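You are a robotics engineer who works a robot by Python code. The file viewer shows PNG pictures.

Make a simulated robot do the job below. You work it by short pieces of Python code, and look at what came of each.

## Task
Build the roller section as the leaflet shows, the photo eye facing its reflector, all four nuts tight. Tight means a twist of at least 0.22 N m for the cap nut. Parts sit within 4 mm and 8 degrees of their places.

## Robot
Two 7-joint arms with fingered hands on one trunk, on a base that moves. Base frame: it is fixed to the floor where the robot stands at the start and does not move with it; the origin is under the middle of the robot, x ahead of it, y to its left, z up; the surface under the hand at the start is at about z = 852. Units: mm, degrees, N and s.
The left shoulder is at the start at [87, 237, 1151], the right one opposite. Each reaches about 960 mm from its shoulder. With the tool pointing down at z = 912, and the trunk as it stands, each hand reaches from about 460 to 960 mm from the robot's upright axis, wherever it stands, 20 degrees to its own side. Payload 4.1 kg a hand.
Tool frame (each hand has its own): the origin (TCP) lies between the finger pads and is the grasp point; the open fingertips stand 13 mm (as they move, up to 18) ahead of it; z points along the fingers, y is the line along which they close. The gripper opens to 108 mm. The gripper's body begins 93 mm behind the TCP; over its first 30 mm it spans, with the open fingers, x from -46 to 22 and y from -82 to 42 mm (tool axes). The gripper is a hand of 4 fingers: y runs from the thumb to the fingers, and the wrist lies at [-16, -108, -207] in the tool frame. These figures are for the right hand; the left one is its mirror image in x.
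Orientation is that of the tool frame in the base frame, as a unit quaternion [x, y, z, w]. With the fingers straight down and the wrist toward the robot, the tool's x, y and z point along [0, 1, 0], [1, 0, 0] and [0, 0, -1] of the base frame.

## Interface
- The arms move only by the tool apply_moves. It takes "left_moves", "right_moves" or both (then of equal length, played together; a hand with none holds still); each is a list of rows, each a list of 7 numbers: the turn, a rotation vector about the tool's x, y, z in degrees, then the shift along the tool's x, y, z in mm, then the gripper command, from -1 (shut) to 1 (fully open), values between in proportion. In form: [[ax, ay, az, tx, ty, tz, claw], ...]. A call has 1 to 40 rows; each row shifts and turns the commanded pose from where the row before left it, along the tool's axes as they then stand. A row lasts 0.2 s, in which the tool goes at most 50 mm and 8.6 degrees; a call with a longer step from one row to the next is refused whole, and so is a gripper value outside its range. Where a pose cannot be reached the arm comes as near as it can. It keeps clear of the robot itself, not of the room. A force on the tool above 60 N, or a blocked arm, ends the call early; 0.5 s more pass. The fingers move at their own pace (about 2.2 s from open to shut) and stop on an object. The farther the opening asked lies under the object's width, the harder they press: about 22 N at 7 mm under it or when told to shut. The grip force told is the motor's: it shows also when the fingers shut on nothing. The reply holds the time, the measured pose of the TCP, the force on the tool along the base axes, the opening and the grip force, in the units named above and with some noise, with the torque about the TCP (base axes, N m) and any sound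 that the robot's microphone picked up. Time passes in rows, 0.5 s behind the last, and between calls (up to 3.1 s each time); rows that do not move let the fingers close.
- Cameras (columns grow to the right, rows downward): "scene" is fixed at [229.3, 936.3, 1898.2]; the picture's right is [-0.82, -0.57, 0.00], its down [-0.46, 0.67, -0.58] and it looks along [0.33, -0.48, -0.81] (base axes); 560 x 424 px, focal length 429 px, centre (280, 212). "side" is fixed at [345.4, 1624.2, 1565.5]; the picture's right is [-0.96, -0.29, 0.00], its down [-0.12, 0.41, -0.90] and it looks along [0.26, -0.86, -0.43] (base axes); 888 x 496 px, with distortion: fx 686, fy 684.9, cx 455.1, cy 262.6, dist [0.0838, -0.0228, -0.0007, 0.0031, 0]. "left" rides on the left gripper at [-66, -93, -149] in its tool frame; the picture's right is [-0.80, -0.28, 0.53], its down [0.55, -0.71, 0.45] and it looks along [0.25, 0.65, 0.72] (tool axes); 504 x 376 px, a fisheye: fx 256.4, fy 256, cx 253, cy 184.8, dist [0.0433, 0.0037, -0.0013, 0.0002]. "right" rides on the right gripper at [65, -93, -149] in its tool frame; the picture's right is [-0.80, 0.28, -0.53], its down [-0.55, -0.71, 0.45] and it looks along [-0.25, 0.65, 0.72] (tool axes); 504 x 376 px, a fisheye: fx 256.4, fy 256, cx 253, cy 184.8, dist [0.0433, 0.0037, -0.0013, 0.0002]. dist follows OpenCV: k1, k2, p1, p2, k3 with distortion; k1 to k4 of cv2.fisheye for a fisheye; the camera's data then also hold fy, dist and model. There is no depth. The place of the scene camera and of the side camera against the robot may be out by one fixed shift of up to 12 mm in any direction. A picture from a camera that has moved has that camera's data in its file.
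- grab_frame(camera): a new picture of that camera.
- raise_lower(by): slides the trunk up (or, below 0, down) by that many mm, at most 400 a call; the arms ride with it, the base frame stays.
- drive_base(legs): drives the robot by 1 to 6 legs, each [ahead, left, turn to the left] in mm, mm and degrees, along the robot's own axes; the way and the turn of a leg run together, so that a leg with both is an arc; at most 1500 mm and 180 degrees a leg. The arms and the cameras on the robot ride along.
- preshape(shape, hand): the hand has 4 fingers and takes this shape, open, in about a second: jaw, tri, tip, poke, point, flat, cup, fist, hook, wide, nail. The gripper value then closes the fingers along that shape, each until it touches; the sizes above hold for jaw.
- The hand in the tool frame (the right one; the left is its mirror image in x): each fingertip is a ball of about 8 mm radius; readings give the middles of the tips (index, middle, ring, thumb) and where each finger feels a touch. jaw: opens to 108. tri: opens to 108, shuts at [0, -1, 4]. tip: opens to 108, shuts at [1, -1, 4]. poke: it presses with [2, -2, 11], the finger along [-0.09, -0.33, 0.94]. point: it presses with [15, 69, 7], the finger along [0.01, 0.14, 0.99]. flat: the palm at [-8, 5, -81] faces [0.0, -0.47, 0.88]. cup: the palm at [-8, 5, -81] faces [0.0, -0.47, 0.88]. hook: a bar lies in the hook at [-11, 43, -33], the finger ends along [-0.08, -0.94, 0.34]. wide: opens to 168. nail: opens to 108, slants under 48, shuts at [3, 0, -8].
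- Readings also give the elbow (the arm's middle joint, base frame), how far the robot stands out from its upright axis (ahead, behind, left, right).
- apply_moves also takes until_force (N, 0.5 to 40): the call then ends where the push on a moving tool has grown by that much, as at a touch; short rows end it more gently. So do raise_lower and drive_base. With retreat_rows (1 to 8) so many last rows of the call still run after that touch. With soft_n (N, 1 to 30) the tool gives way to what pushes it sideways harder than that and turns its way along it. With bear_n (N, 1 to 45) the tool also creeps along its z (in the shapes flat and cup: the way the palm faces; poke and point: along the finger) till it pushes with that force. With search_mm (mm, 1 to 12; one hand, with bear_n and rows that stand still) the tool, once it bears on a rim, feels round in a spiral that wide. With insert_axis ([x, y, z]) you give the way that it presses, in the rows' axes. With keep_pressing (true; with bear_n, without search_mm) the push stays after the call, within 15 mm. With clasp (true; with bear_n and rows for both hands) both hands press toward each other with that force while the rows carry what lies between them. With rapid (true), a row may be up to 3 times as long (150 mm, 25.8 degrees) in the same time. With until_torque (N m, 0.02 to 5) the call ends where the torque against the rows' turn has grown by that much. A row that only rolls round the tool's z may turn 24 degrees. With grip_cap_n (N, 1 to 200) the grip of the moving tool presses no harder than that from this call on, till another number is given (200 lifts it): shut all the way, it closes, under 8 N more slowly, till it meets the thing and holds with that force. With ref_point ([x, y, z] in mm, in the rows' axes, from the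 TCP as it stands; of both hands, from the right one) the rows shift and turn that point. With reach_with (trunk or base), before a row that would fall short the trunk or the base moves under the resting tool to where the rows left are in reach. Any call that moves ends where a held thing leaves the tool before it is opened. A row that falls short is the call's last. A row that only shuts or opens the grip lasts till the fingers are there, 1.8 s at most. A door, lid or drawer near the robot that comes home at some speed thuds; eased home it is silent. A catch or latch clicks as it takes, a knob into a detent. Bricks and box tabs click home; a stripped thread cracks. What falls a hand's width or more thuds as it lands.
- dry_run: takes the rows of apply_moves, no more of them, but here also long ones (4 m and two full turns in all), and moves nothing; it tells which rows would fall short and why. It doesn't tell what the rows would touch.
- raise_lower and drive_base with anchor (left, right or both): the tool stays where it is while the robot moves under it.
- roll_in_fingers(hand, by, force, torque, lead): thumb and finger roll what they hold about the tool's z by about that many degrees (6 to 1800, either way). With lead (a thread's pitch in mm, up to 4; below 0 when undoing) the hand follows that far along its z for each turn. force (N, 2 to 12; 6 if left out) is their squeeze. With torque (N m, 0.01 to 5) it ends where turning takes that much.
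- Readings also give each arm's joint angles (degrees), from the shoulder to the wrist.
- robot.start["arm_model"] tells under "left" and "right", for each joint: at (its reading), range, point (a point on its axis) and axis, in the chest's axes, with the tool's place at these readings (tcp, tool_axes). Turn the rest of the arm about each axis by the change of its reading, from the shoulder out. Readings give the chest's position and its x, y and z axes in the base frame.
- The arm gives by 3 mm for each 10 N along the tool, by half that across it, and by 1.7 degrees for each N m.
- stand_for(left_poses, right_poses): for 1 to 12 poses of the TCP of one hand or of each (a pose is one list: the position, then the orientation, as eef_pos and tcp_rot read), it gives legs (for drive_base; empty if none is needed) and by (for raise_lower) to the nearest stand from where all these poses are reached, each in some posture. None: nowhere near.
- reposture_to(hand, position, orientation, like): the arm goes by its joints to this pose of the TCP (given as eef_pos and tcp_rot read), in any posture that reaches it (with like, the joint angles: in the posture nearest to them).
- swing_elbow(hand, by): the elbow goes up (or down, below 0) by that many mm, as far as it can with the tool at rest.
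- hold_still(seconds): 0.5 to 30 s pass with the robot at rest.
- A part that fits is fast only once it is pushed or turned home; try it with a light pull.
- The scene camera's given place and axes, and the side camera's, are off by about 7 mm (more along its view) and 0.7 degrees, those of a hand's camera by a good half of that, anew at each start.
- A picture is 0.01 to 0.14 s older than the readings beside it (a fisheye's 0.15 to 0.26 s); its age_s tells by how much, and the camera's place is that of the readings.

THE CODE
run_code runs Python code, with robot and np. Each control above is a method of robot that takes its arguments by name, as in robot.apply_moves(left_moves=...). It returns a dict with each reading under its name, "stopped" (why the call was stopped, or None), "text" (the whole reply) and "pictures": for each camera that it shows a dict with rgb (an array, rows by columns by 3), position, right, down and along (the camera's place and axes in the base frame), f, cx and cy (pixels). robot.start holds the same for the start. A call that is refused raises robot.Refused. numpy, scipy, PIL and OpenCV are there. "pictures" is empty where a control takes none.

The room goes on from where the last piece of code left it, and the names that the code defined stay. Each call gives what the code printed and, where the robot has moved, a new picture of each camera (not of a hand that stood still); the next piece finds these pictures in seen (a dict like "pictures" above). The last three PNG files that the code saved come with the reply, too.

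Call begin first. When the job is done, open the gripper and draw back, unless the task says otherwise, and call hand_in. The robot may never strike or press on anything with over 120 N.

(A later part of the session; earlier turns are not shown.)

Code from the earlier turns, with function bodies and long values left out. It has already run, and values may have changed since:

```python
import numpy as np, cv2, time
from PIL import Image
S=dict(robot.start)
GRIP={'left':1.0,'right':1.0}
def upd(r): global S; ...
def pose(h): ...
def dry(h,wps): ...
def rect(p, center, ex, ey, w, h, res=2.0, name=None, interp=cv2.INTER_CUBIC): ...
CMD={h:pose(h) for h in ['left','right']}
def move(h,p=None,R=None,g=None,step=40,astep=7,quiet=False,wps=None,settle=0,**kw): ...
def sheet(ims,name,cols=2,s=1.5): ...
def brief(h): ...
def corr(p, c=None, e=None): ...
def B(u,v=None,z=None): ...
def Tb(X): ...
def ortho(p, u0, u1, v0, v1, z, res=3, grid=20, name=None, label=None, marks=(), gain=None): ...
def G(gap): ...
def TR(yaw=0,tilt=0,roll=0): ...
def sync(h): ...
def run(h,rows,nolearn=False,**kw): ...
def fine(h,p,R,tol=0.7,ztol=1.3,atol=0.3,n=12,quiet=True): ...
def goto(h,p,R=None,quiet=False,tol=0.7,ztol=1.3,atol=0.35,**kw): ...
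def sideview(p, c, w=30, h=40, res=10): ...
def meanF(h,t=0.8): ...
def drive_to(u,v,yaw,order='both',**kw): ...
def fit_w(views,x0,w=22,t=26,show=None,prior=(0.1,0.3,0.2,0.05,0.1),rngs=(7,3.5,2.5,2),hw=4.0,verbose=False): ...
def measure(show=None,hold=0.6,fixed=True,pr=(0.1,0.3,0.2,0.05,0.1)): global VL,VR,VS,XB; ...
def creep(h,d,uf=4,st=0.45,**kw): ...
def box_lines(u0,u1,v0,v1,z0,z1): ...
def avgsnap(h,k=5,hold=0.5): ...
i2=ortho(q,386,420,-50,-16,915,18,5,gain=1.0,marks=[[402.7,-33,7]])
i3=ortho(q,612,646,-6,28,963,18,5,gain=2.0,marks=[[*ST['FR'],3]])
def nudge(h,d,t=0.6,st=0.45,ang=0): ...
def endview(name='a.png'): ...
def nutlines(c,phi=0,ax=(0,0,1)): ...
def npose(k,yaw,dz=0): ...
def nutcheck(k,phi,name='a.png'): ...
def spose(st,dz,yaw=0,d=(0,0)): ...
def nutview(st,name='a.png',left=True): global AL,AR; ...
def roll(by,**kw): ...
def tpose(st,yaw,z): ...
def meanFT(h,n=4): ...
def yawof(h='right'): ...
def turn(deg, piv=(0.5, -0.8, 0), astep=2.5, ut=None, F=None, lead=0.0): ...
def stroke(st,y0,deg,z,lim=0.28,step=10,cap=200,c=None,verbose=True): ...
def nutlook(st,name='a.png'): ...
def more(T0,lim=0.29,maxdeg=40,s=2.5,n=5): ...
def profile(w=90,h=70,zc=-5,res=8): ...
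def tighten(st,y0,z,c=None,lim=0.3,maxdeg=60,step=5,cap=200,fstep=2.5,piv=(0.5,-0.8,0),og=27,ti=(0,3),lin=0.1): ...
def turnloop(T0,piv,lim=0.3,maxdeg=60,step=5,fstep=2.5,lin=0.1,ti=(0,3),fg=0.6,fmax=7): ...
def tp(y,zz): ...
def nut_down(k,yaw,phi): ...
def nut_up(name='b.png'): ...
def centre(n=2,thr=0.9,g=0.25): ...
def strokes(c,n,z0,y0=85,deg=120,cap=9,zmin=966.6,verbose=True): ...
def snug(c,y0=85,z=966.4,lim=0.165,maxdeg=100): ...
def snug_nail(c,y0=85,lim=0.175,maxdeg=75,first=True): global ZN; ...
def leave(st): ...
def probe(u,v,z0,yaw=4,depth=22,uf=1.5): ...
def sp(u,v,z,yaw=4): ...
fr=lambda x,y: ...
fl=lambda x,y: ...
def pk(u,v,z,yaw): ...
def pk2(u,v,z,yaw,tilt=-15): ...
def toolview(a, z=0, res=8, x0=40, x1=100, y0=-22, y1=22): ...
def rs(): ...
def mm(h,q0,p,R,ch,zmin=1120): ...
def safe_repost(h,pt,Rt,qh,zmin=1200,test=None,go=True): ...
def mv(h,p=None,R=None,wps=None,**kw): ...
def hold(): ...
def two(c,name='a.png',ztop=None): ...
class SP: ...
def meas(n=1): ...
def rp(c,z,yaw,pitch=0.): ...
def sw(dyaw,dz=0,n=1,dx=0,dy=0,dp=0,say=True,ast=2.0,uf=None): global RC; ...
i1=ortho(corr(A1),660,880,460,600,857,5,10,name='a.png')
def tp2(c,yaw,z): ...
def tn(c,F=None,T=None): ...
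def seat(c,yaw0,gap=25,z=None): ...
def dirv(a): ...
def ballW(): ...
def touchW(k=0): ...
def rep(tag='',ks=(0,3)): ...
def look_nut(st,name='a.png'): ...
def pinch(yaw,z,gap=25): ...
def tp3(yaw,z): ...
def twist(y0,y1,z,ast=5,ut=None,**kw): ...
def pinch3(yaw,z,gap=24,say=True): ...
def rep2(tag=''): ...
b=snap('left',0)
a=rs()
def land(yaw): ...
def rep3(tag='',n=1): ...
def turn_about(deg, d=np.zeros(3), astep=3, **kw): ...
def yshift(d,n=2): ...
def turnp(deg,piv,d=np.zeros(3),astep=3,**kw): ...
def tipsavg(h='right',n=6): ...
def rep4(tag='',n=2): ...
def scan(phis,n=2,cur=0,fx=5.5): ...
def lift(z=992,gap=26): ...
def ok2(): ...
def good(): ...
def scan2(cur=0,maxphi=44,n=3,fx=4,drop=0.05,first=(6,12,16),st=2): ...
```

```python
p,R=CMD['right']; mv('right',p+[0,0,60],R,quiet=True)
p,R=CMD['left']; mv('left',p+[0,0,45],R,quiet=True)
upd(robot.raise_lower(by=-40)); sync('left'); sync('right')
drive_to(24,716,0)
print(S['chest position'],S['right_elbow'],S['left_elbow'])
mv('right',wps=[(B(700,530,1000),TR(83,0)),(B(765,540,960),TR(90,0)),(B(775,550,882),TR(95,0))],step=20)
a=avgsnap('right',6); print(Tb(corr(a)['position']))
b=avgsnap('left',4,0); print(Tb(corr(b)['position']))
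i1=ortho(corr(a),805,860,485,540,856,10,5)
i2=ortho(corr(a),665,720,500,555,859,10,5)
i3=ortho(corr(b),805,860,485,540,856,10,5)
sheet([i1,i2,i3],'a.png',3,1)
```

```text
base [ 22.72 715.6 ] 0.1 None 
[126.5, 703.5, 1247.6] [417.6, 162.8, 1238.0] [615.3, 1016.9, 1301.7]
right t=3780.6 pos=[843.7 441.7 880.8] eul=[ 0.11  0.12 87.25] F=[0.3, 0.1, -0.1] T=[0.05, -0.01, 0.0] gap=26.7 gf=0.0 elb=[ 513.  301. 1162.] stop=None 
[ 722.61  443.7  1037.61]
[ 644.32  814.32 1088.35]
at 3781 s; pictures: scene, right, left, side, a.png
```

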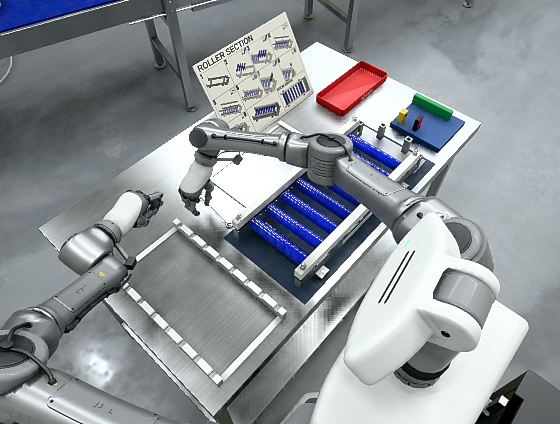

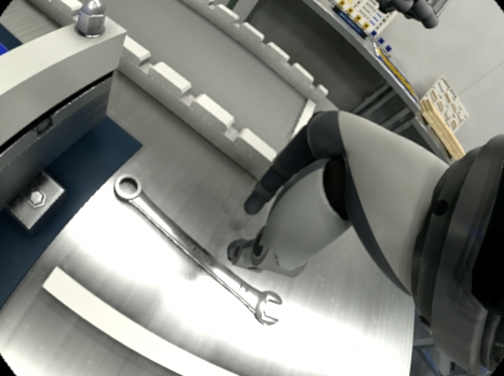

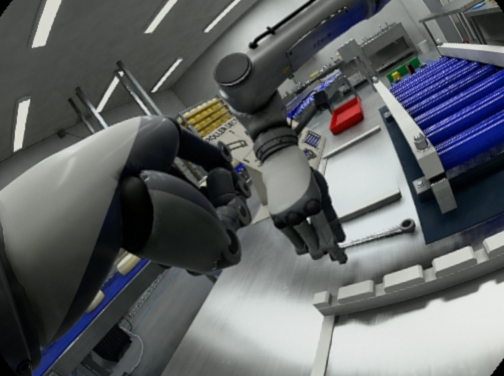

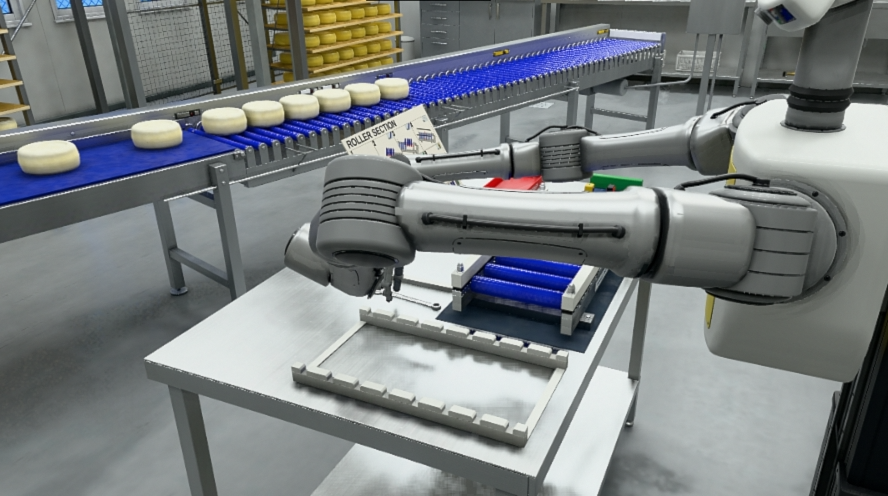

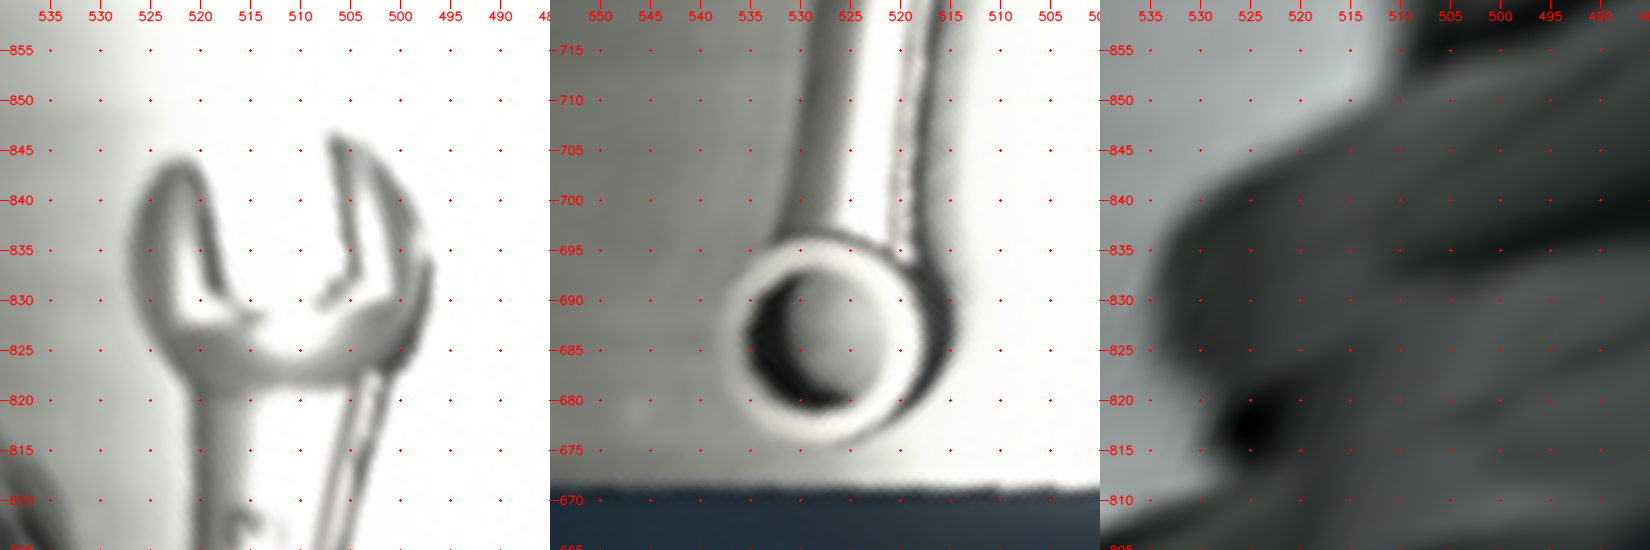

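```python
upd(robot.preshape(shape='nail',hand='right')); GRIP['right']=1
run('right',[[0,0,0,0,0,0,G(24)]]*2)
mv('left',B(790,720,960),TR(-80,-50),quiet=True)
goto('right',*sp(756.6,518.8,864,83.5))
F00=meanF('right',1.0)
r=creep('right',[0,0,-16],uf=2.5,st=1.0); print(S['right_touch'])
r=run('right',[[0,0,0,0,0,0,-1.]]*3,grip_cap_n=5,bear_n=3); print(brief('right'),hold(),S['right_fingertips'])
sync('right')
p,R=CMD['right']; move('right',p+[0,0,16],R,step=4)
print(meanF('right',1.0)-F00,hold(),S['right_fingertips'])
b=avgsnap('left',3,0)
Image.fromarray(np.vstack([sideview(corr(b),B(757,519,866),190,22,6)])).save('a.png'); print(Tb(corr(b)['position']))
```

```text
goto right True T [758.56 519.32 863.4 ] err [-0.17 -0.31  0.6 ] [ 0.23 -0.03 -0.06] elb [ 476.  240. 1153.] gap 23.3 tries 3
 creep [757.58 519.09 850.8 ] stopped in row 16 (right hand): the force on the tool changed by as much as was asked; the commanded pose now lies on the row's line, as far along as the tool got [-0.4, 0.0, 0.9]
[[4.6, 16.7, 0.6], None, None, None]
right t=3794.9 pos=[820.5 412.5 850.7] eul=[-0.03  0.23 75.86] F=[-0.1, -0.2, 2.9] T=[-0.03, 0.02, -0.04] gap=8.4 gf=5.1 elb=[ 476.  248. 1146.] stop=None ([[3.3, 7.2, -3.8], None, [-0.3, -6.1, -3.0]], 8.4, 5.1) [[3.3, 12.0, -7.9], [-8.7, -4.8, -61.0], [-26.6, -5.6, -68.5], [1.7, -12.9, -9.8]]
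right t=3796.0 pos=[822.2 412.1 864.3] eul=[-0.04  0.34 75.86] F=[0.2, -1.4, -1.2] T=[0.02, -0.01, -0.04] gap=8.0 gf=5.0 elb=[ 473.  242. 1154.] stop=None 
[ 0.   -0.02 -0.8 ] ([[0.5, 7.6, -1.2], None, [-0.6, -5.0, -2.9]], 7.9, 4.3) [[2.1, 10.4, -7.6], [-8.7, -4.8, -61.0], [-26.8, -6.4, -69.1], [1.0, -10.5, -8.5]]
[696.43 870.15 983.96]
at 3797 s; pictures: scene, right, left, side, a.png
```

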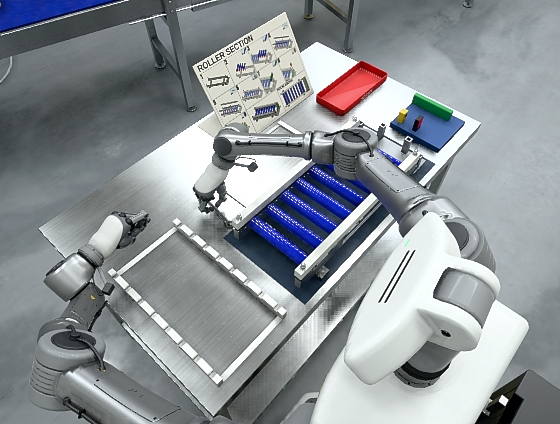

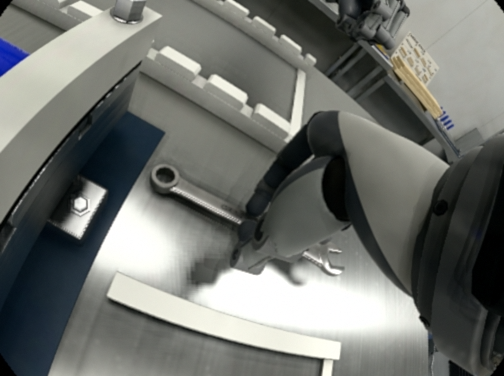

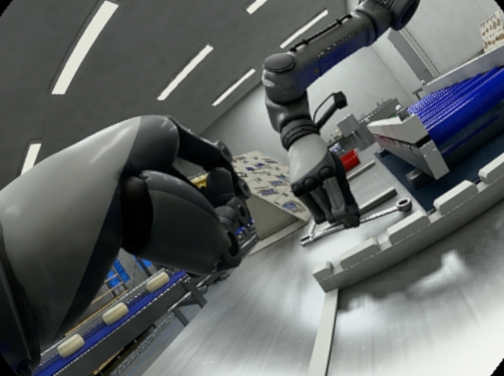

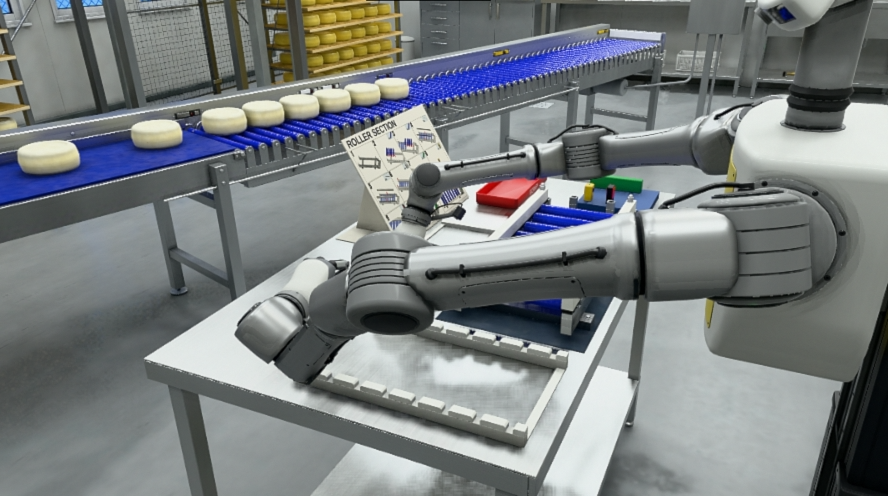

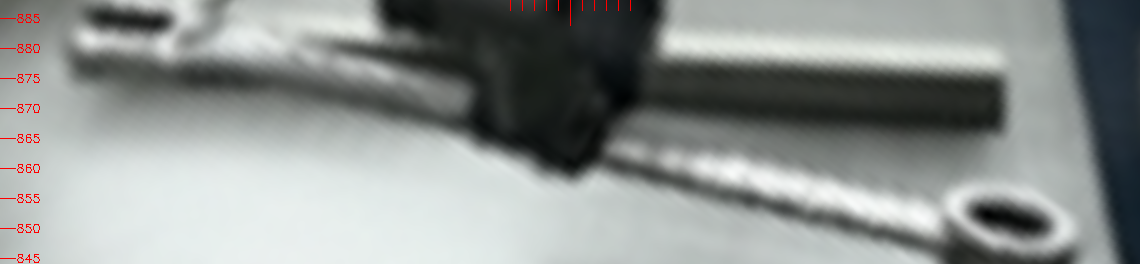

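```python
def side_sp(name='a.png',c=(757,519,866),k=3,hs=25):
    b=avgsnap('left',k,0); cb=corr(b); yaw=yawof()
    ex=B(np.cos(np.radians(yaw+90)),np.sin(np.radians(yaw+90)),0)
    im=rect(cb,B(*c),ex,[0,0,-1],190,2*hs,6).copy()
    for z in np.arange(np.ceil((c[2]-hs)/5)*5,c[2]+hs,5):
        y=int((c[2]+hs-z)*6)
        for x in range(0,1140,60): cv2.circle(im,(x,y),1,(255,0,0),-1)
        cv2.putText(im,f'{z:.0f}',(2,y+4),0,0.4,(255,0,0),1)
    if name: Image.fromarray(im).save(name)
    return im
i0=side_sp(None)
r=creep('right',[0,0,-18],uf=2.0,st=1.5)
for cap in (9,14):
    r=run('right',[[0,0,0,0,0,0,-1.]]*3,grip_cap_n=cap); print(cap,brief('right'),hold())
sync('right')
p,R=CMD['right']; move('right',p+[0,0,16],R,step=4)
print(meanF('right',1.0)-F00,hold(),S['right_fingertips'])
i1=side_sp(None)
upd(robot.hold_still(seconds=10)); print(hold())
i2=side_sp(None)
Image.fromarray(np.vstack([i0,i1,i2])).save('a.png')
```

```text
creep [759.04 519.49 852.9 ] stopped in row 11 (right hand): the force on the tool changed by as much as was asked; the commanded pose now lies on the row's line, as far along as the tool got [0.4, 0.0, -0.1]
9 right t=3800.9 pos=[821.7 413.1 853.2] eul=[ 0.09  0.24 75.86] F=[0.9, 0.9, 0.6] T=[0.03, 0.02, 0.01] gap=5.8 gf=9.3 elb=[ 476.  244. 1145.] stop=None ([[1.4, 6.9, -2.4], None, [-0.3, -6.2, -1.9]], 5.8, 9.3)
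14 right t=3802.0 pos=[821.7 412.8 853. ] eul=[ 0.09  0.24 75.98] F=[-0.3, -0.4, 1.8] T=[0.05, 0.07, 0.05] gap=5.6 gf=7.5 elb=[ 478.  247. 1144.] stop=None ([[1.5, 7.8, -1.1], None, [0.4, -5.2, -3.0]], 5.6, 7.5)
right t=3803.3 pos=[820.6 412.2 866.7] eul=[-0.04  0.34 75.86] F=[-0.2, 0.4, 0.0] T=[0.0, -0.01, -0.01] gap=5.4 gf=13.5 elb=[ 474.  242. 1155.] stop=None 
[ 0.09  0.05 -0.48] ([[-0.2, 8.9, 0.8], None, [0.7, -2.8, -3.7]], 4.2, 13.8) [[3.7, 11.8, -7.5], [-8.9, -2.9, -63.3], [-26.7, -5.6, -70.0], [1.9, -9.6, -8.3]]
([[-0.2, 8.9, 0.8], None, [0.7, -2.8, -3.7]], 0.1, 14.3)
at 3814 s; pictures: scene, right, side, a.png
```

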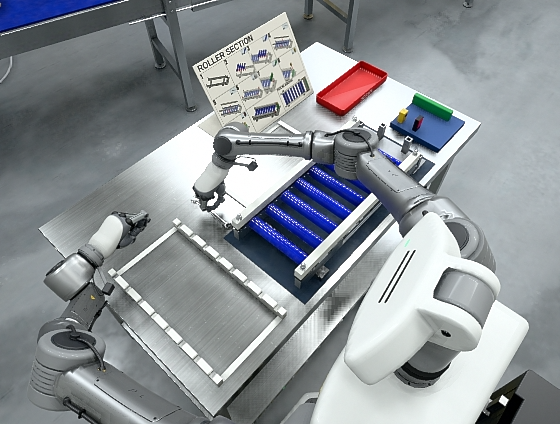

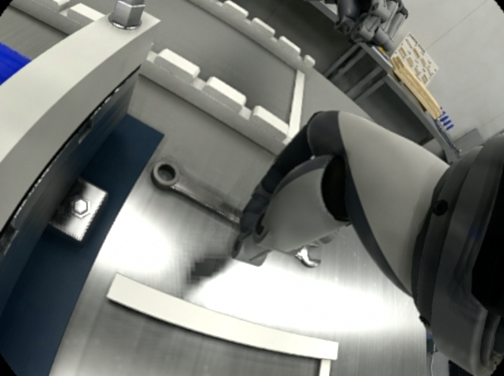

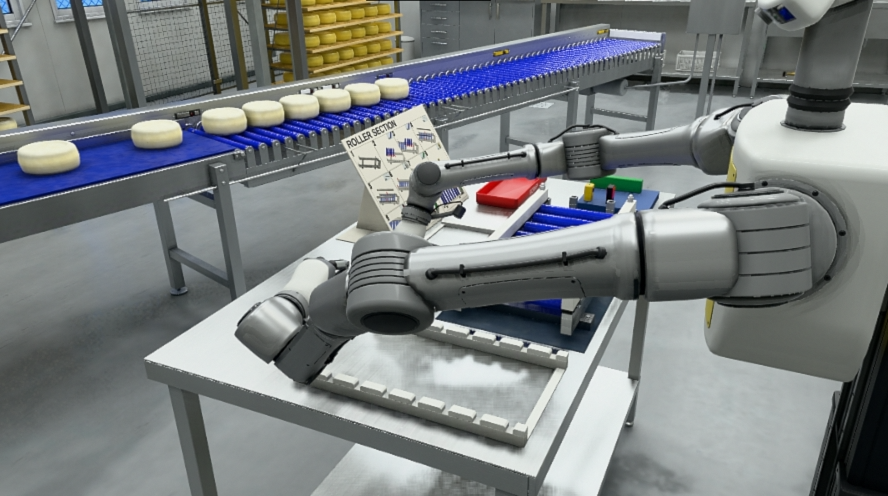

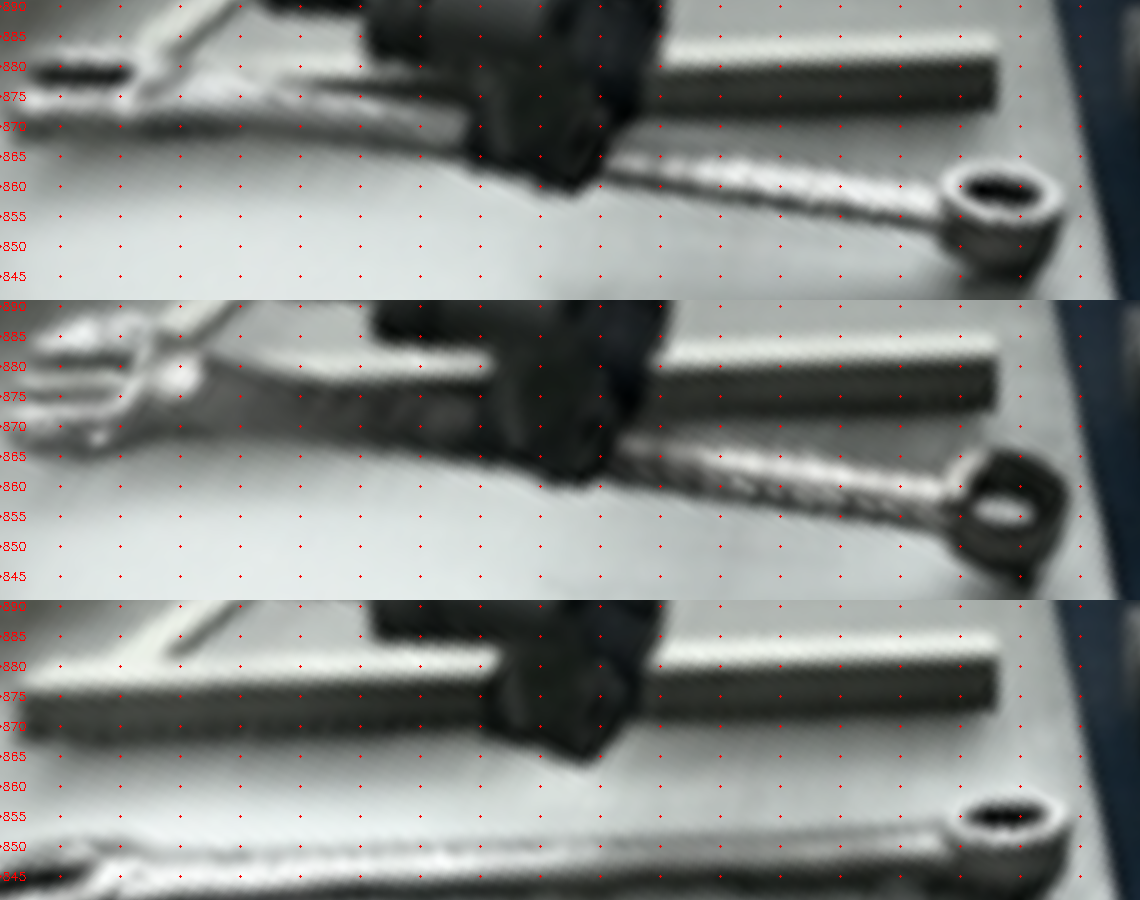

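```python
run('right',[[0,0,0,0,0,0,G(24)]]*2,grip_cap_n=200); sync('right')
p,R=CMD['right']; mv('right',p+[0,0,30],R,quiet=True)
a=avgsnap('right',3); Image.fromarray(ortho(corr(a),665,865,470,570,856,4,10)).save('a.png')
mv('right',wps=[(B(745,525,1000),TR(85,0)),(B(640,533,1000),TR(85,0))],step=25,quiet=True)
mv('left',B(731,694,1015),TR(-70,-35),quiet=True)
upd(robot.preshape(shape='tip',hand='right')); GRIP['right']=1
D=[]
for g in [60,50,44,38,32,26,20,14,8,3]:
    run('right',[[0,0,0,0,0,0,G(g)]]*2); t=S['right_fingertips']; D.append(t[0]+t[3]); print(g,t[0],t[3])
```

```text
60 [0.1, 35.6, 4.8] [-3.6, -38.7, 3.1]
50 [0.6, 31.9, 5.1] [-2.7, -33.6, 2.7]
44 [0.4, 28.5, 3.4] [-1.4, -28.8, 2.4]
38 [-0.1, 27.0, 5.2] [-2.0, -27.1, 3.2]
32 [-0.5, 23.3, 3.7] [-1.7, -23.5, 3.9]
26 [0.5, 20.0, 4.7] [-1.2, -21.2, 2.6]
20 [1.1, 15.8, 3.8] [-0.2, -14.9, 3.5]
14 [2.1, 6.2, 0.8] [1.6, -6.3, 0.1]
8 [0.8, 8.6, 3.0] [0.6, -8.8, 4.2]
3 [0.3, 9.7, 4.3] [1.0, -10.0, 2.3]
at 3833 s; pictures: scene, right, left, side, a.png
```

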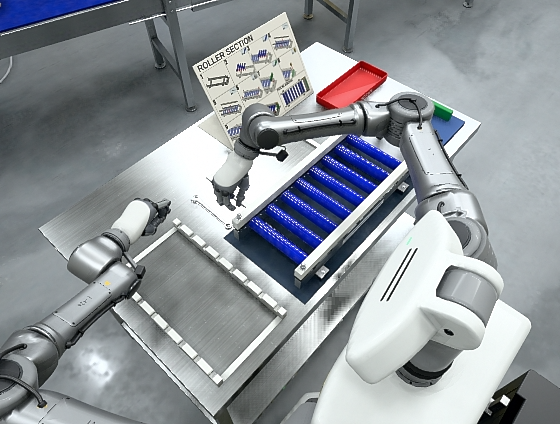

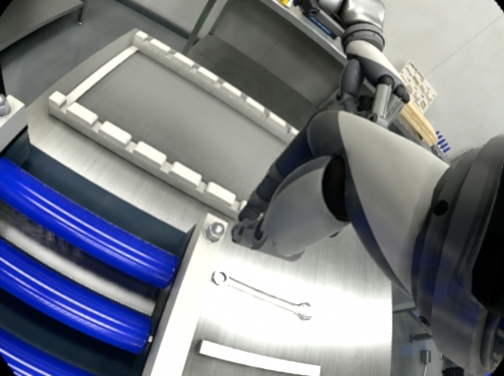

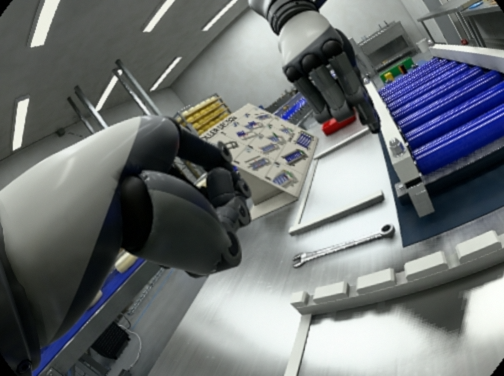

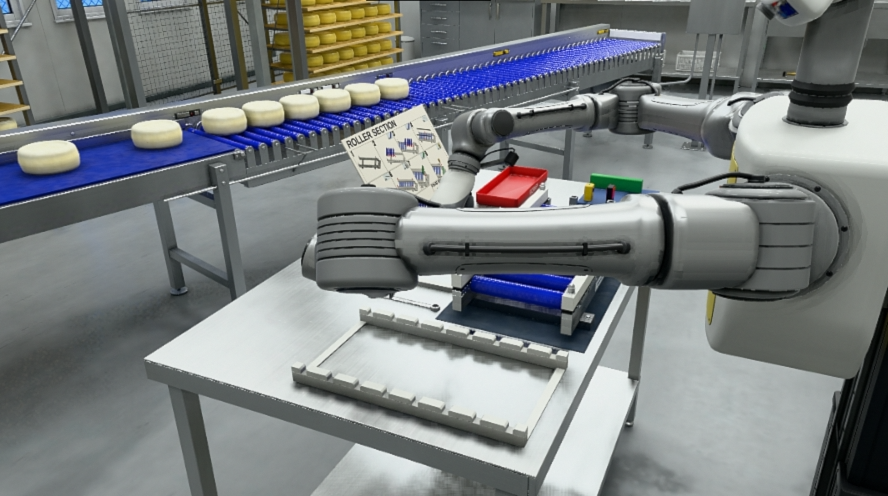

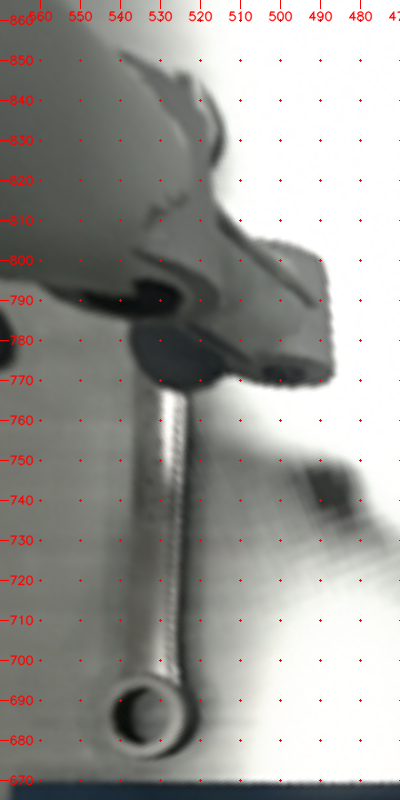

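```python
PV3=np.array([0.2,-10.,3.3])
run('right',[[0,0,0,0,0,0,G(40)]]*2)
goto('right',*tp3(88,986))
F0,T0=meanFT('right',6); print(F0,T0)
pinch3(91.5,964.3,gap=40,say=False); rep4('shut',3); rep4('shut',3)
```

```text
goto right True T [628.59 544.63 988.6 ] err [ 0.33 -0.19  0.7 ] [0.   0.   0.17] elb [ 405.  155. 1220.] gap 37.7 tries 2
[ 0.09  0.08 -0.03] [0.02 0.   0.  ]
shut 91.3 z 967.3 nut [-0.4  0.6] Tn -0.039 Ft [-0.6 -0.7 -0.5] gap 2.5 22.1 touch [2.0, -2.1, 4.5] None [-1.1, -14.8, 3.7] tips [2.0, 2.2, 3.9] [-10.3, -2.6, -63.3] [-2.0, -19.7, 2.5]
shut 91.3 z 967.3 nut [-0.5  0.6] Tn -0.025 Ft [-0.6 -0.7 -0.6] gap 2.4 21.9 touch [2.4, -1.6, 4.4] None [-0.7, -14.9, 2.9] tips [2.0, 2.2, 3.9] [-10.3, -2.6, -63.3] [-2.0, -19.7, 2.5]
at 3848 s; pictures: scene, right, side
```

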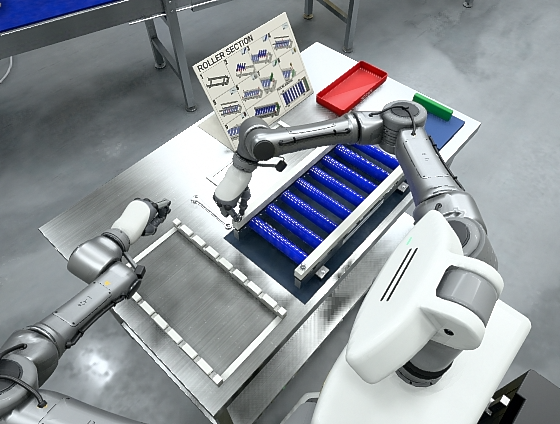

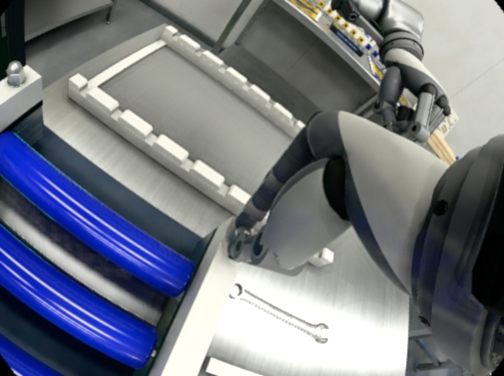

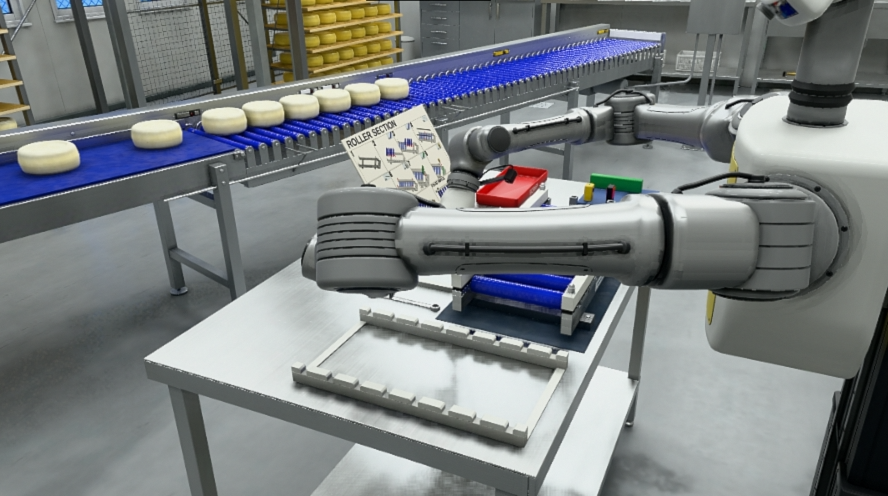

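```python
PV3=np.array([0.1,-9.2,3.3])
o,cur=scan2(first=(8,14,18,21),maxphi=50,fx=3.5)
```

```text
phi 8 Tn 0.053 Fx -1.1 Fy -2.0 Fz -0.2 gf 21.6 gap 1.7 tipx 2.0 -1.1 nut [-0.3 -0.9]
  phi 14 Tn 0.133 Fx -0.3 Fy -1.1 Fz -0.4 gf 22.2 gap 3.9 tipx 1.7 -1.1 nut [ 0.6 -0.4]
  phi 18 Tn 0.168 Fx -2.1 Fy -0.4 Fz -0.3 gf 21.6 gap 4.3 tipx 1.7 -1.1 nut [ 0.2 -0. ]
  phi 21 Tn 0.217 Fx -1.9 Fy -0.4 Fz -0.4 gf 22.0 gap 4.2 tipx 1.7 -1.1 nut [-0.9  0.2]
  phi 23 Tn 0.232 Fx -0.1 Fy -1.3 Fz -0.1 gf 21.4 gap 4.2 tipx 1.7 -1.1 nut [-0.5  0. ]
  phi 25 Tn 0.237 Fx -1.3 Fy -2.5 Fz -0.3 gf 22.4 gap 4.3 tipx 1.7 -1.1 nut [-0.7  0.3]
  phi 27 Tn 0.154 Fx 0.5 Fy -3.4 Fz -0.7 gf 22.5 gap 4.3 tipx 1.7 -1.1 nut [-2.1  0.7]
at 3864 s; pictures: scene, right, side
```

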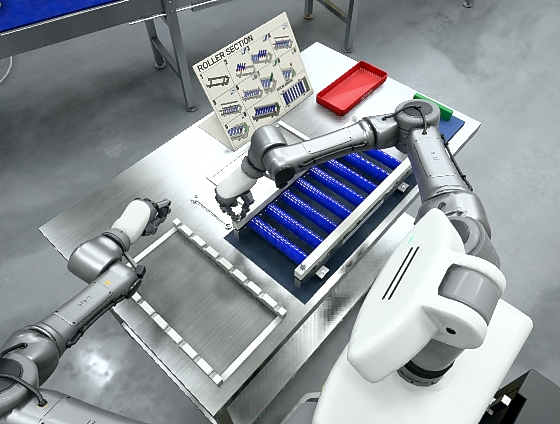

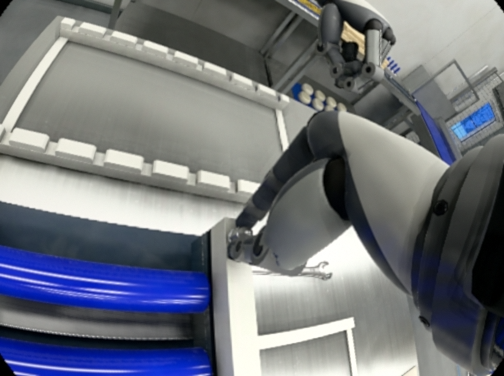

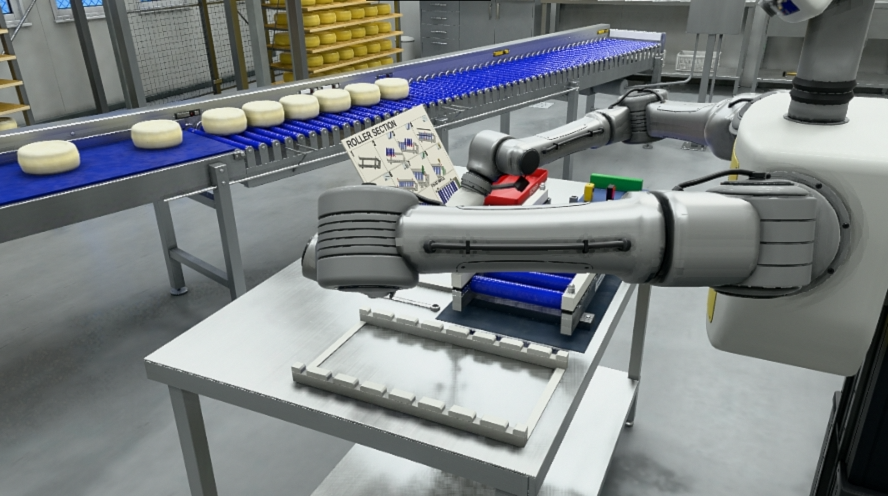

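```python
def back(cur,to,dx=0.):
    R=CMD['right'][1]; turnp(to-cur,PV3*[1,1,0],d=R.apply([dx,0,0]),astep=3); return to
cur=back(cur,6,-0.5); rep4('back',2)
o,cur=scan2(cur=cur,first=(14,18,21),maxphi=50,fx=3.5,n=4)
```

```text
back 85.4 z 966.7 nut [-0.9  0.5] Tn -0.065 Ft [ 1.9 -3.8 -0.5] gap 4.4 22.1 touch [1.1, -0.9, 4.2] None [-0.6, -14.1, 2.3] tips [1.4, 2.6, 4.2] [-10.3, -2.6, -63.3] [-0.6, -19.3, 2.5]
  phi 14 Tn 0.058 Fx 0.3 Fy -3.8 Fz -0.3 gf 22.1 gap 4.4 tipx 1.4 -1.0 nut [-0.9  1. ]
  phi 18 Tn 0.088 Fx 0.3 Fy -4.1 Fz -0.0 gf 21.9 gap 4.1 tipx 1.4 -0.3 nut [0.2 0.5]
  phi 21 Tn 0.157 Fx -0.8 Fy -3.1 Fz -0.0 gf 22.0 gap 4.1 tipx 3.0 -0.3 nut [0.1 0.5]
  phi 23 Tn 0.165 Fx -0.8 Fy -4.0 Fz -0.0 gf 22.4 gap 4.1 tipx 3.0 -0.3 nut [-0.4  1.9]
  phi 25 Tn 0.217 Fx -0.9 Fy -2.9 Fz -0.2 gf 21.9 gap 4.1 tipx 3.0 -0.3 nut [-0.5  2.1]
  phi 27 Tn 0.215 Fx -0.1 Fy -4.1 Fz -0.6 gf 22.1 gap 1.1 tipx 3.0 -0.3 nut [-0.5  1.7]
  phi 29 Tn 0.176 Fx 0.7 Fy -4.7 Fz -0.6 gf 22.3 gap 4.2 tipx 3.0 -0.8 nut [-1.3  2. ]
  phi 31 Tn 0.127 Fx 3.6 Fy -5.1 Fz -0.8 gf 21.9 gap 0.2 tipx 3.1 -0.8 nut [-1.7  2. ]
at 3889 s; pictures: scene, right, side
```

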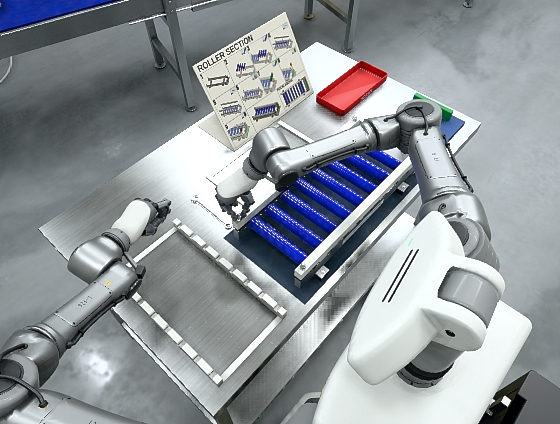

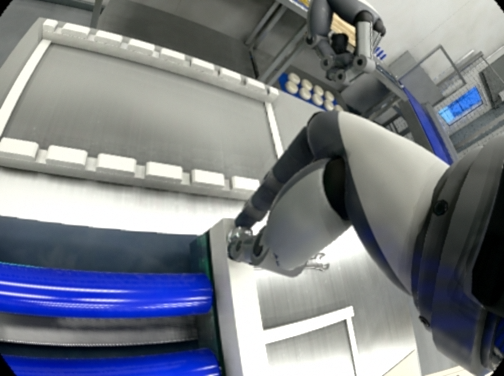

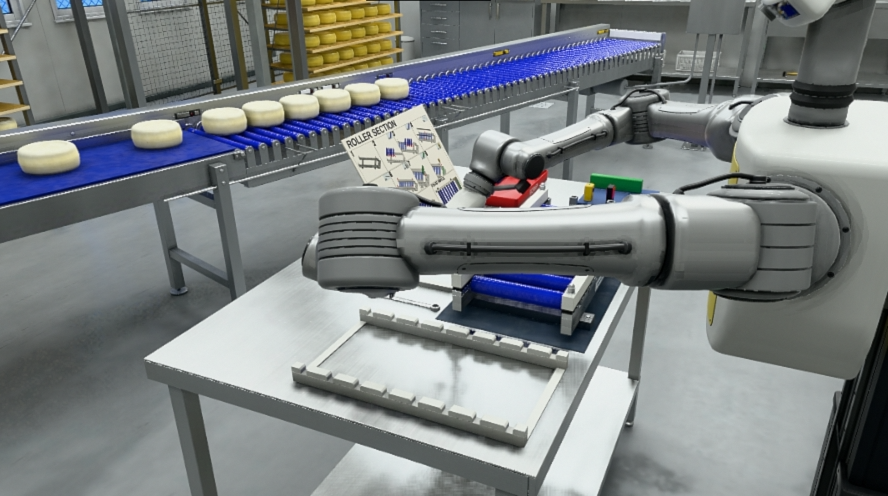

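```python
cur=back(cur,12); lift(gap=40)
ims=look_nut('FL','a.png'); print(brief('right'))
```

```text
right t=3899.0 pos=[714.8 417.  991.9] eul=[-0.16  0.02 12.18] F=[0.0, 0.5, -1.1] T=[0.01, -0.01, 0.01] gap=24.8 gf=0.1 elb=[ 372.  134. 1197.] stop=None
at 3899 s; pictures: scene, right, side, a.png
```

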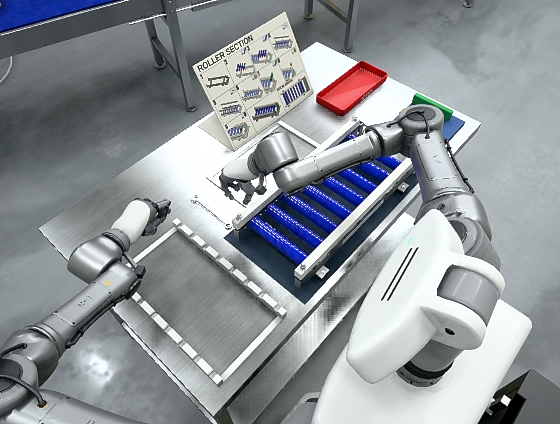

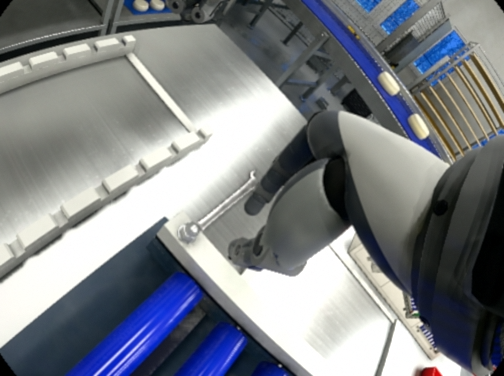

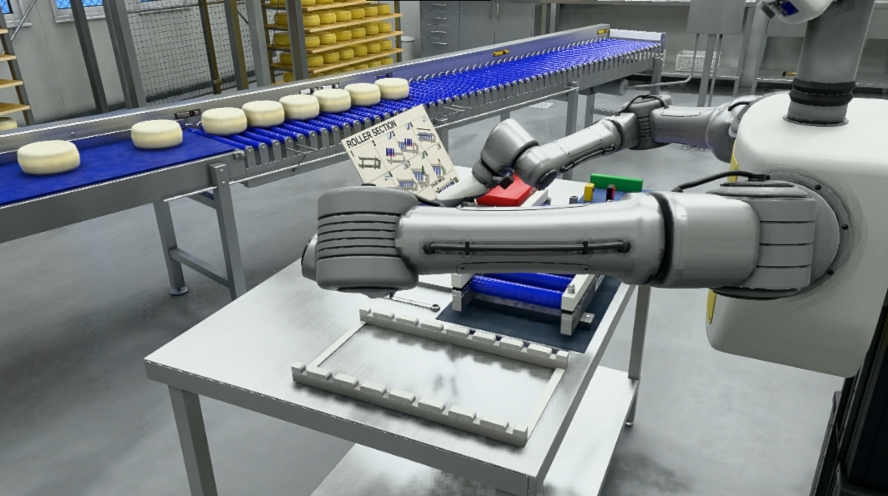

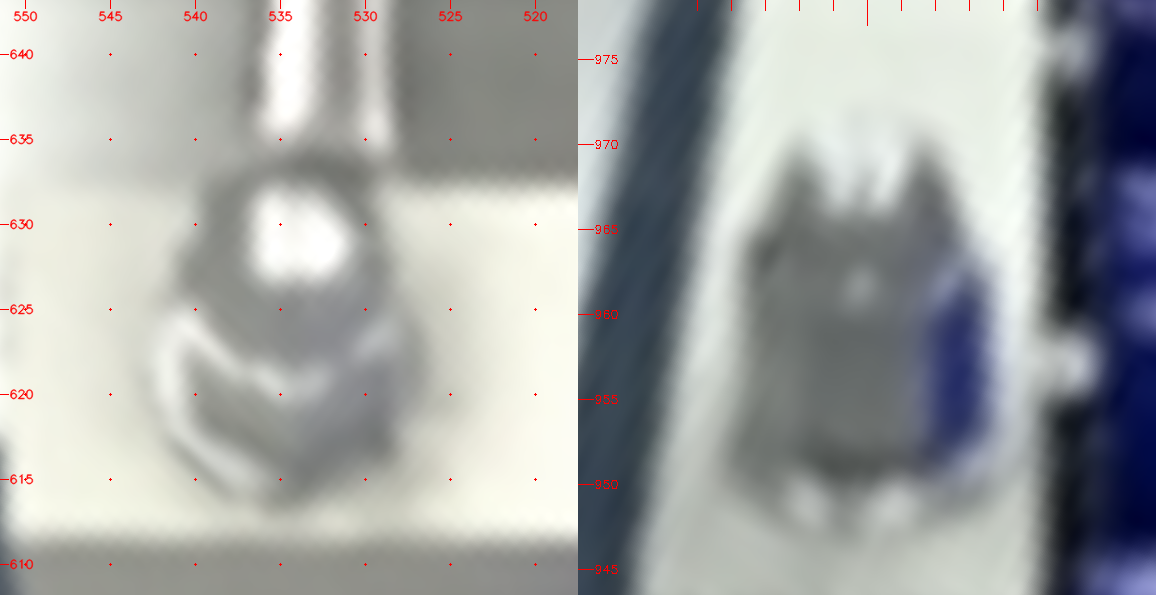

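```python
PV3=np.array([0.7,-16.,3.3])
run('right',[[0,0,0,0,0,0,G(52)]]*2)
mv('right',*tp3(70,990),step=15,quiet=True)
goto('right',*tp3(76,986))
F0,T0=meanFT('right',8); print(F0,T0)
pinch3(76,964.0,gap=52,say=False); rep4('shut',3); rep4('shut',2)
```

```text
goto right True T [633.02 549.97 989.8 ] err [-0.08 -0.11 -0.5 ] [-0.25 -0.07 -0.14] elb [ 396.  148. 1231.] gap 48.3 tries 1
[-0.03 -0.12 -0.02] [ 0. -0. -0.]
shut 76.0 z 969.9 nut [1.2 3.2] Tn -0.001 Ft [-1.7 -4.9 -5.2] gap 12.2 5.1 touch [3.3, -5.9, 4.8] None [0.0, -18.7, 5.9] tips [2.7, -1.5, 2.4] [-8.9, -3.4, -57.7] [-1.2, -24.4, 2.8]
shut 76.1 z 970.1 nut [3.1 2.3] Tn -0.002 Ft [-1.8 -4.5 -4.3] gap 11.7 10.7 touch [1.5, -6.5, 5.2] None [-0.4, -19.3, 4.6] tips [2.8, -1.5, 2.2] [-8.3, -4.0, -56.8] [-2.0, -24.0, 3.2]
at 3916 s; pictures: scene, right, side
```

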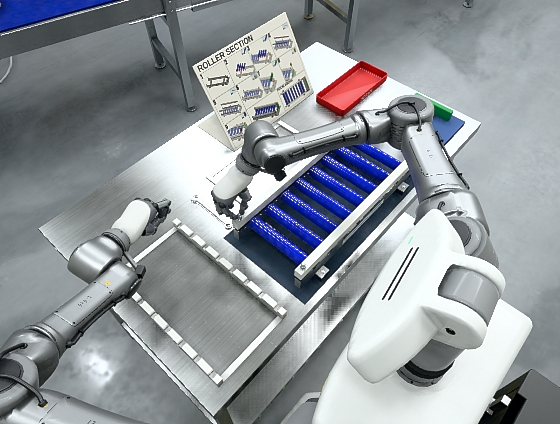

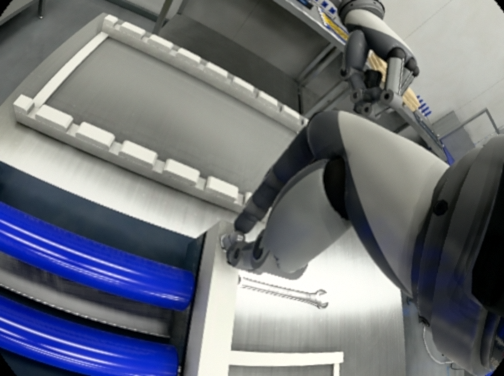

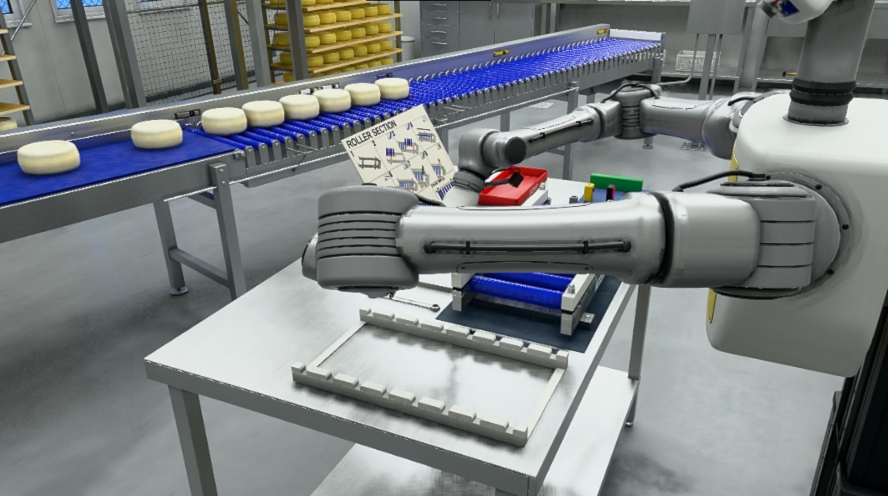

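```python
def pinch4(yaw,gap=48,up=0.3):
    lift(z=978,gap=gap)
    goto('right',*tp3(yaw,973),quiet=True)
    r=mv('right',*tp3(yaw,965.5),step=3,quiet=True,until_force=3)
    fine('right',*tp3(yaw,965.0),0.6,0.8,0.4)
    r=creep('right',[0,0,-5],uf=2.0,st=0.6); print(S['right_touch'])
    nudge('right',(0,0,up),t=0.5)
    run('right',[[0,0,0,0,0,0,-1.]]*2,grip_cap_n=200)
    rep4('shut',3)
TILT=2; PV3=np.array([0.5,-14.,3.3])
pinch4(76)
```

```text
creep [631.65 548.17 964.4 ] stopped in row 8 (right hand): the force on the tool changed by as much as was asked; the commanded pose now lies on the row's line, as far along as the tool got [0.3, -0.2, 2.2]
[None, None, None, [1.4, -36.1, 12.9]]
 nudge (0, 0, 0.3) [631.93 547.61 964.4 ] F [-0.08 -0.19  0.09] [0.06, -0.02, 0.02]
shut 75.9 z 964.5 nut [0.1 2.6] Tn -0.004 Ft [-0.7 -3.2 -2.3] gap 8.6 21.9 touch [1.5, -5.6, 1.9] None [0.3, -18.5, 3.3] tips [3.4, -0.2, 3.0] [-9.4, -2.2, -63.6] [-1.0, -22.8, 3.0]
at 3933 s; pictures: scene, right, side
```

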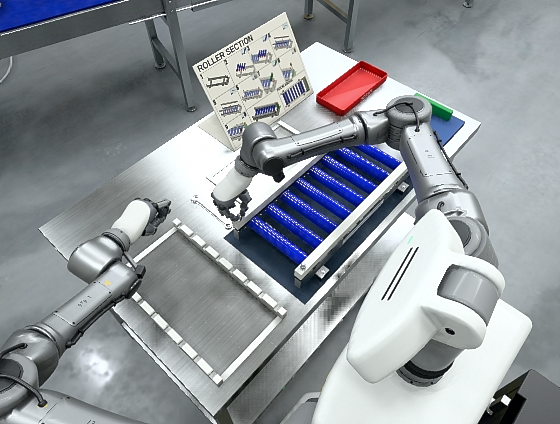

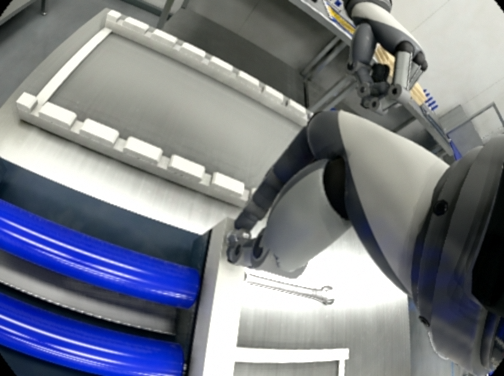

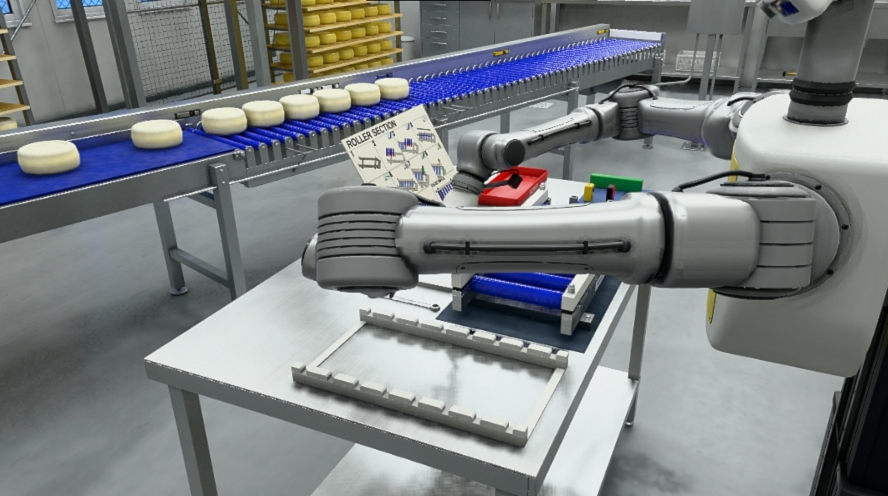

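```python
run('right',[[0,0,0,0,-0.9,0,-1.]]*2,nolearn=True)
PV3=np.array([0.5,-12.,3.3]); rep4('bal',2)
o,cur=scan2(cur=0,first=(4,8,11),maxphi=44,fx=3.5,n=3)
```

```text
bal 76.0 z 964.8 nut [-0.1  1.3] Tn 0.024 Ft [-2.3 -1.6 -1.5] gap 7.9 21.8 touch [1.7, -5.2, 1.6] None [-0.7, -18.2, 3.1] tips [3.5, -0.4, 1.6] [-9.4, -2.2, -63.6] [-1.0, -22.8, 3.0]
  phi 4 Tn 0.071 Fx -2.9 Fy -0.0 Fz -0.4 gf 22.0 gap 7.7 tipx 3.5 -1.0 nut [-0.2  0.3]
  phi 8 Tn 0.153 Fx -1.5 Fy -0.5 Fz -2.5 gf 22.2 gap 7.3 tipx 3.4 -1.0 nut [0.4 0.5]
  phi 11 Tn 0.196 Fx -1.9 Fy -0.4 Fz -0.4 gf 22.3 gap 7.4 tipx 3.4 -1.0 nut [0.3 0.4]
  phi 13 Tn 0.224 Fx -1.6 Fy 1.1 Fz -0.8 gf 21.9 gap 7.4 tipx 3.4 -1.0 nut [-0.6  1. ]
  phi 15 Tn 0.192 Fx 0.4 Fy 0.3 Fz -0.9 gf 22.2 gap 7.4 tipx 3.4 -0.8 nut [-1.2  1.3]
  phi 17 Tn 0.154 Fx 1.2 Fy -1.8 Fz -2.4 gf 21.9 gap 7.4 tipx 2.2 -0.8 nut [-1.6  1.2]
at 3949 s; pictures: scene, right, side
```

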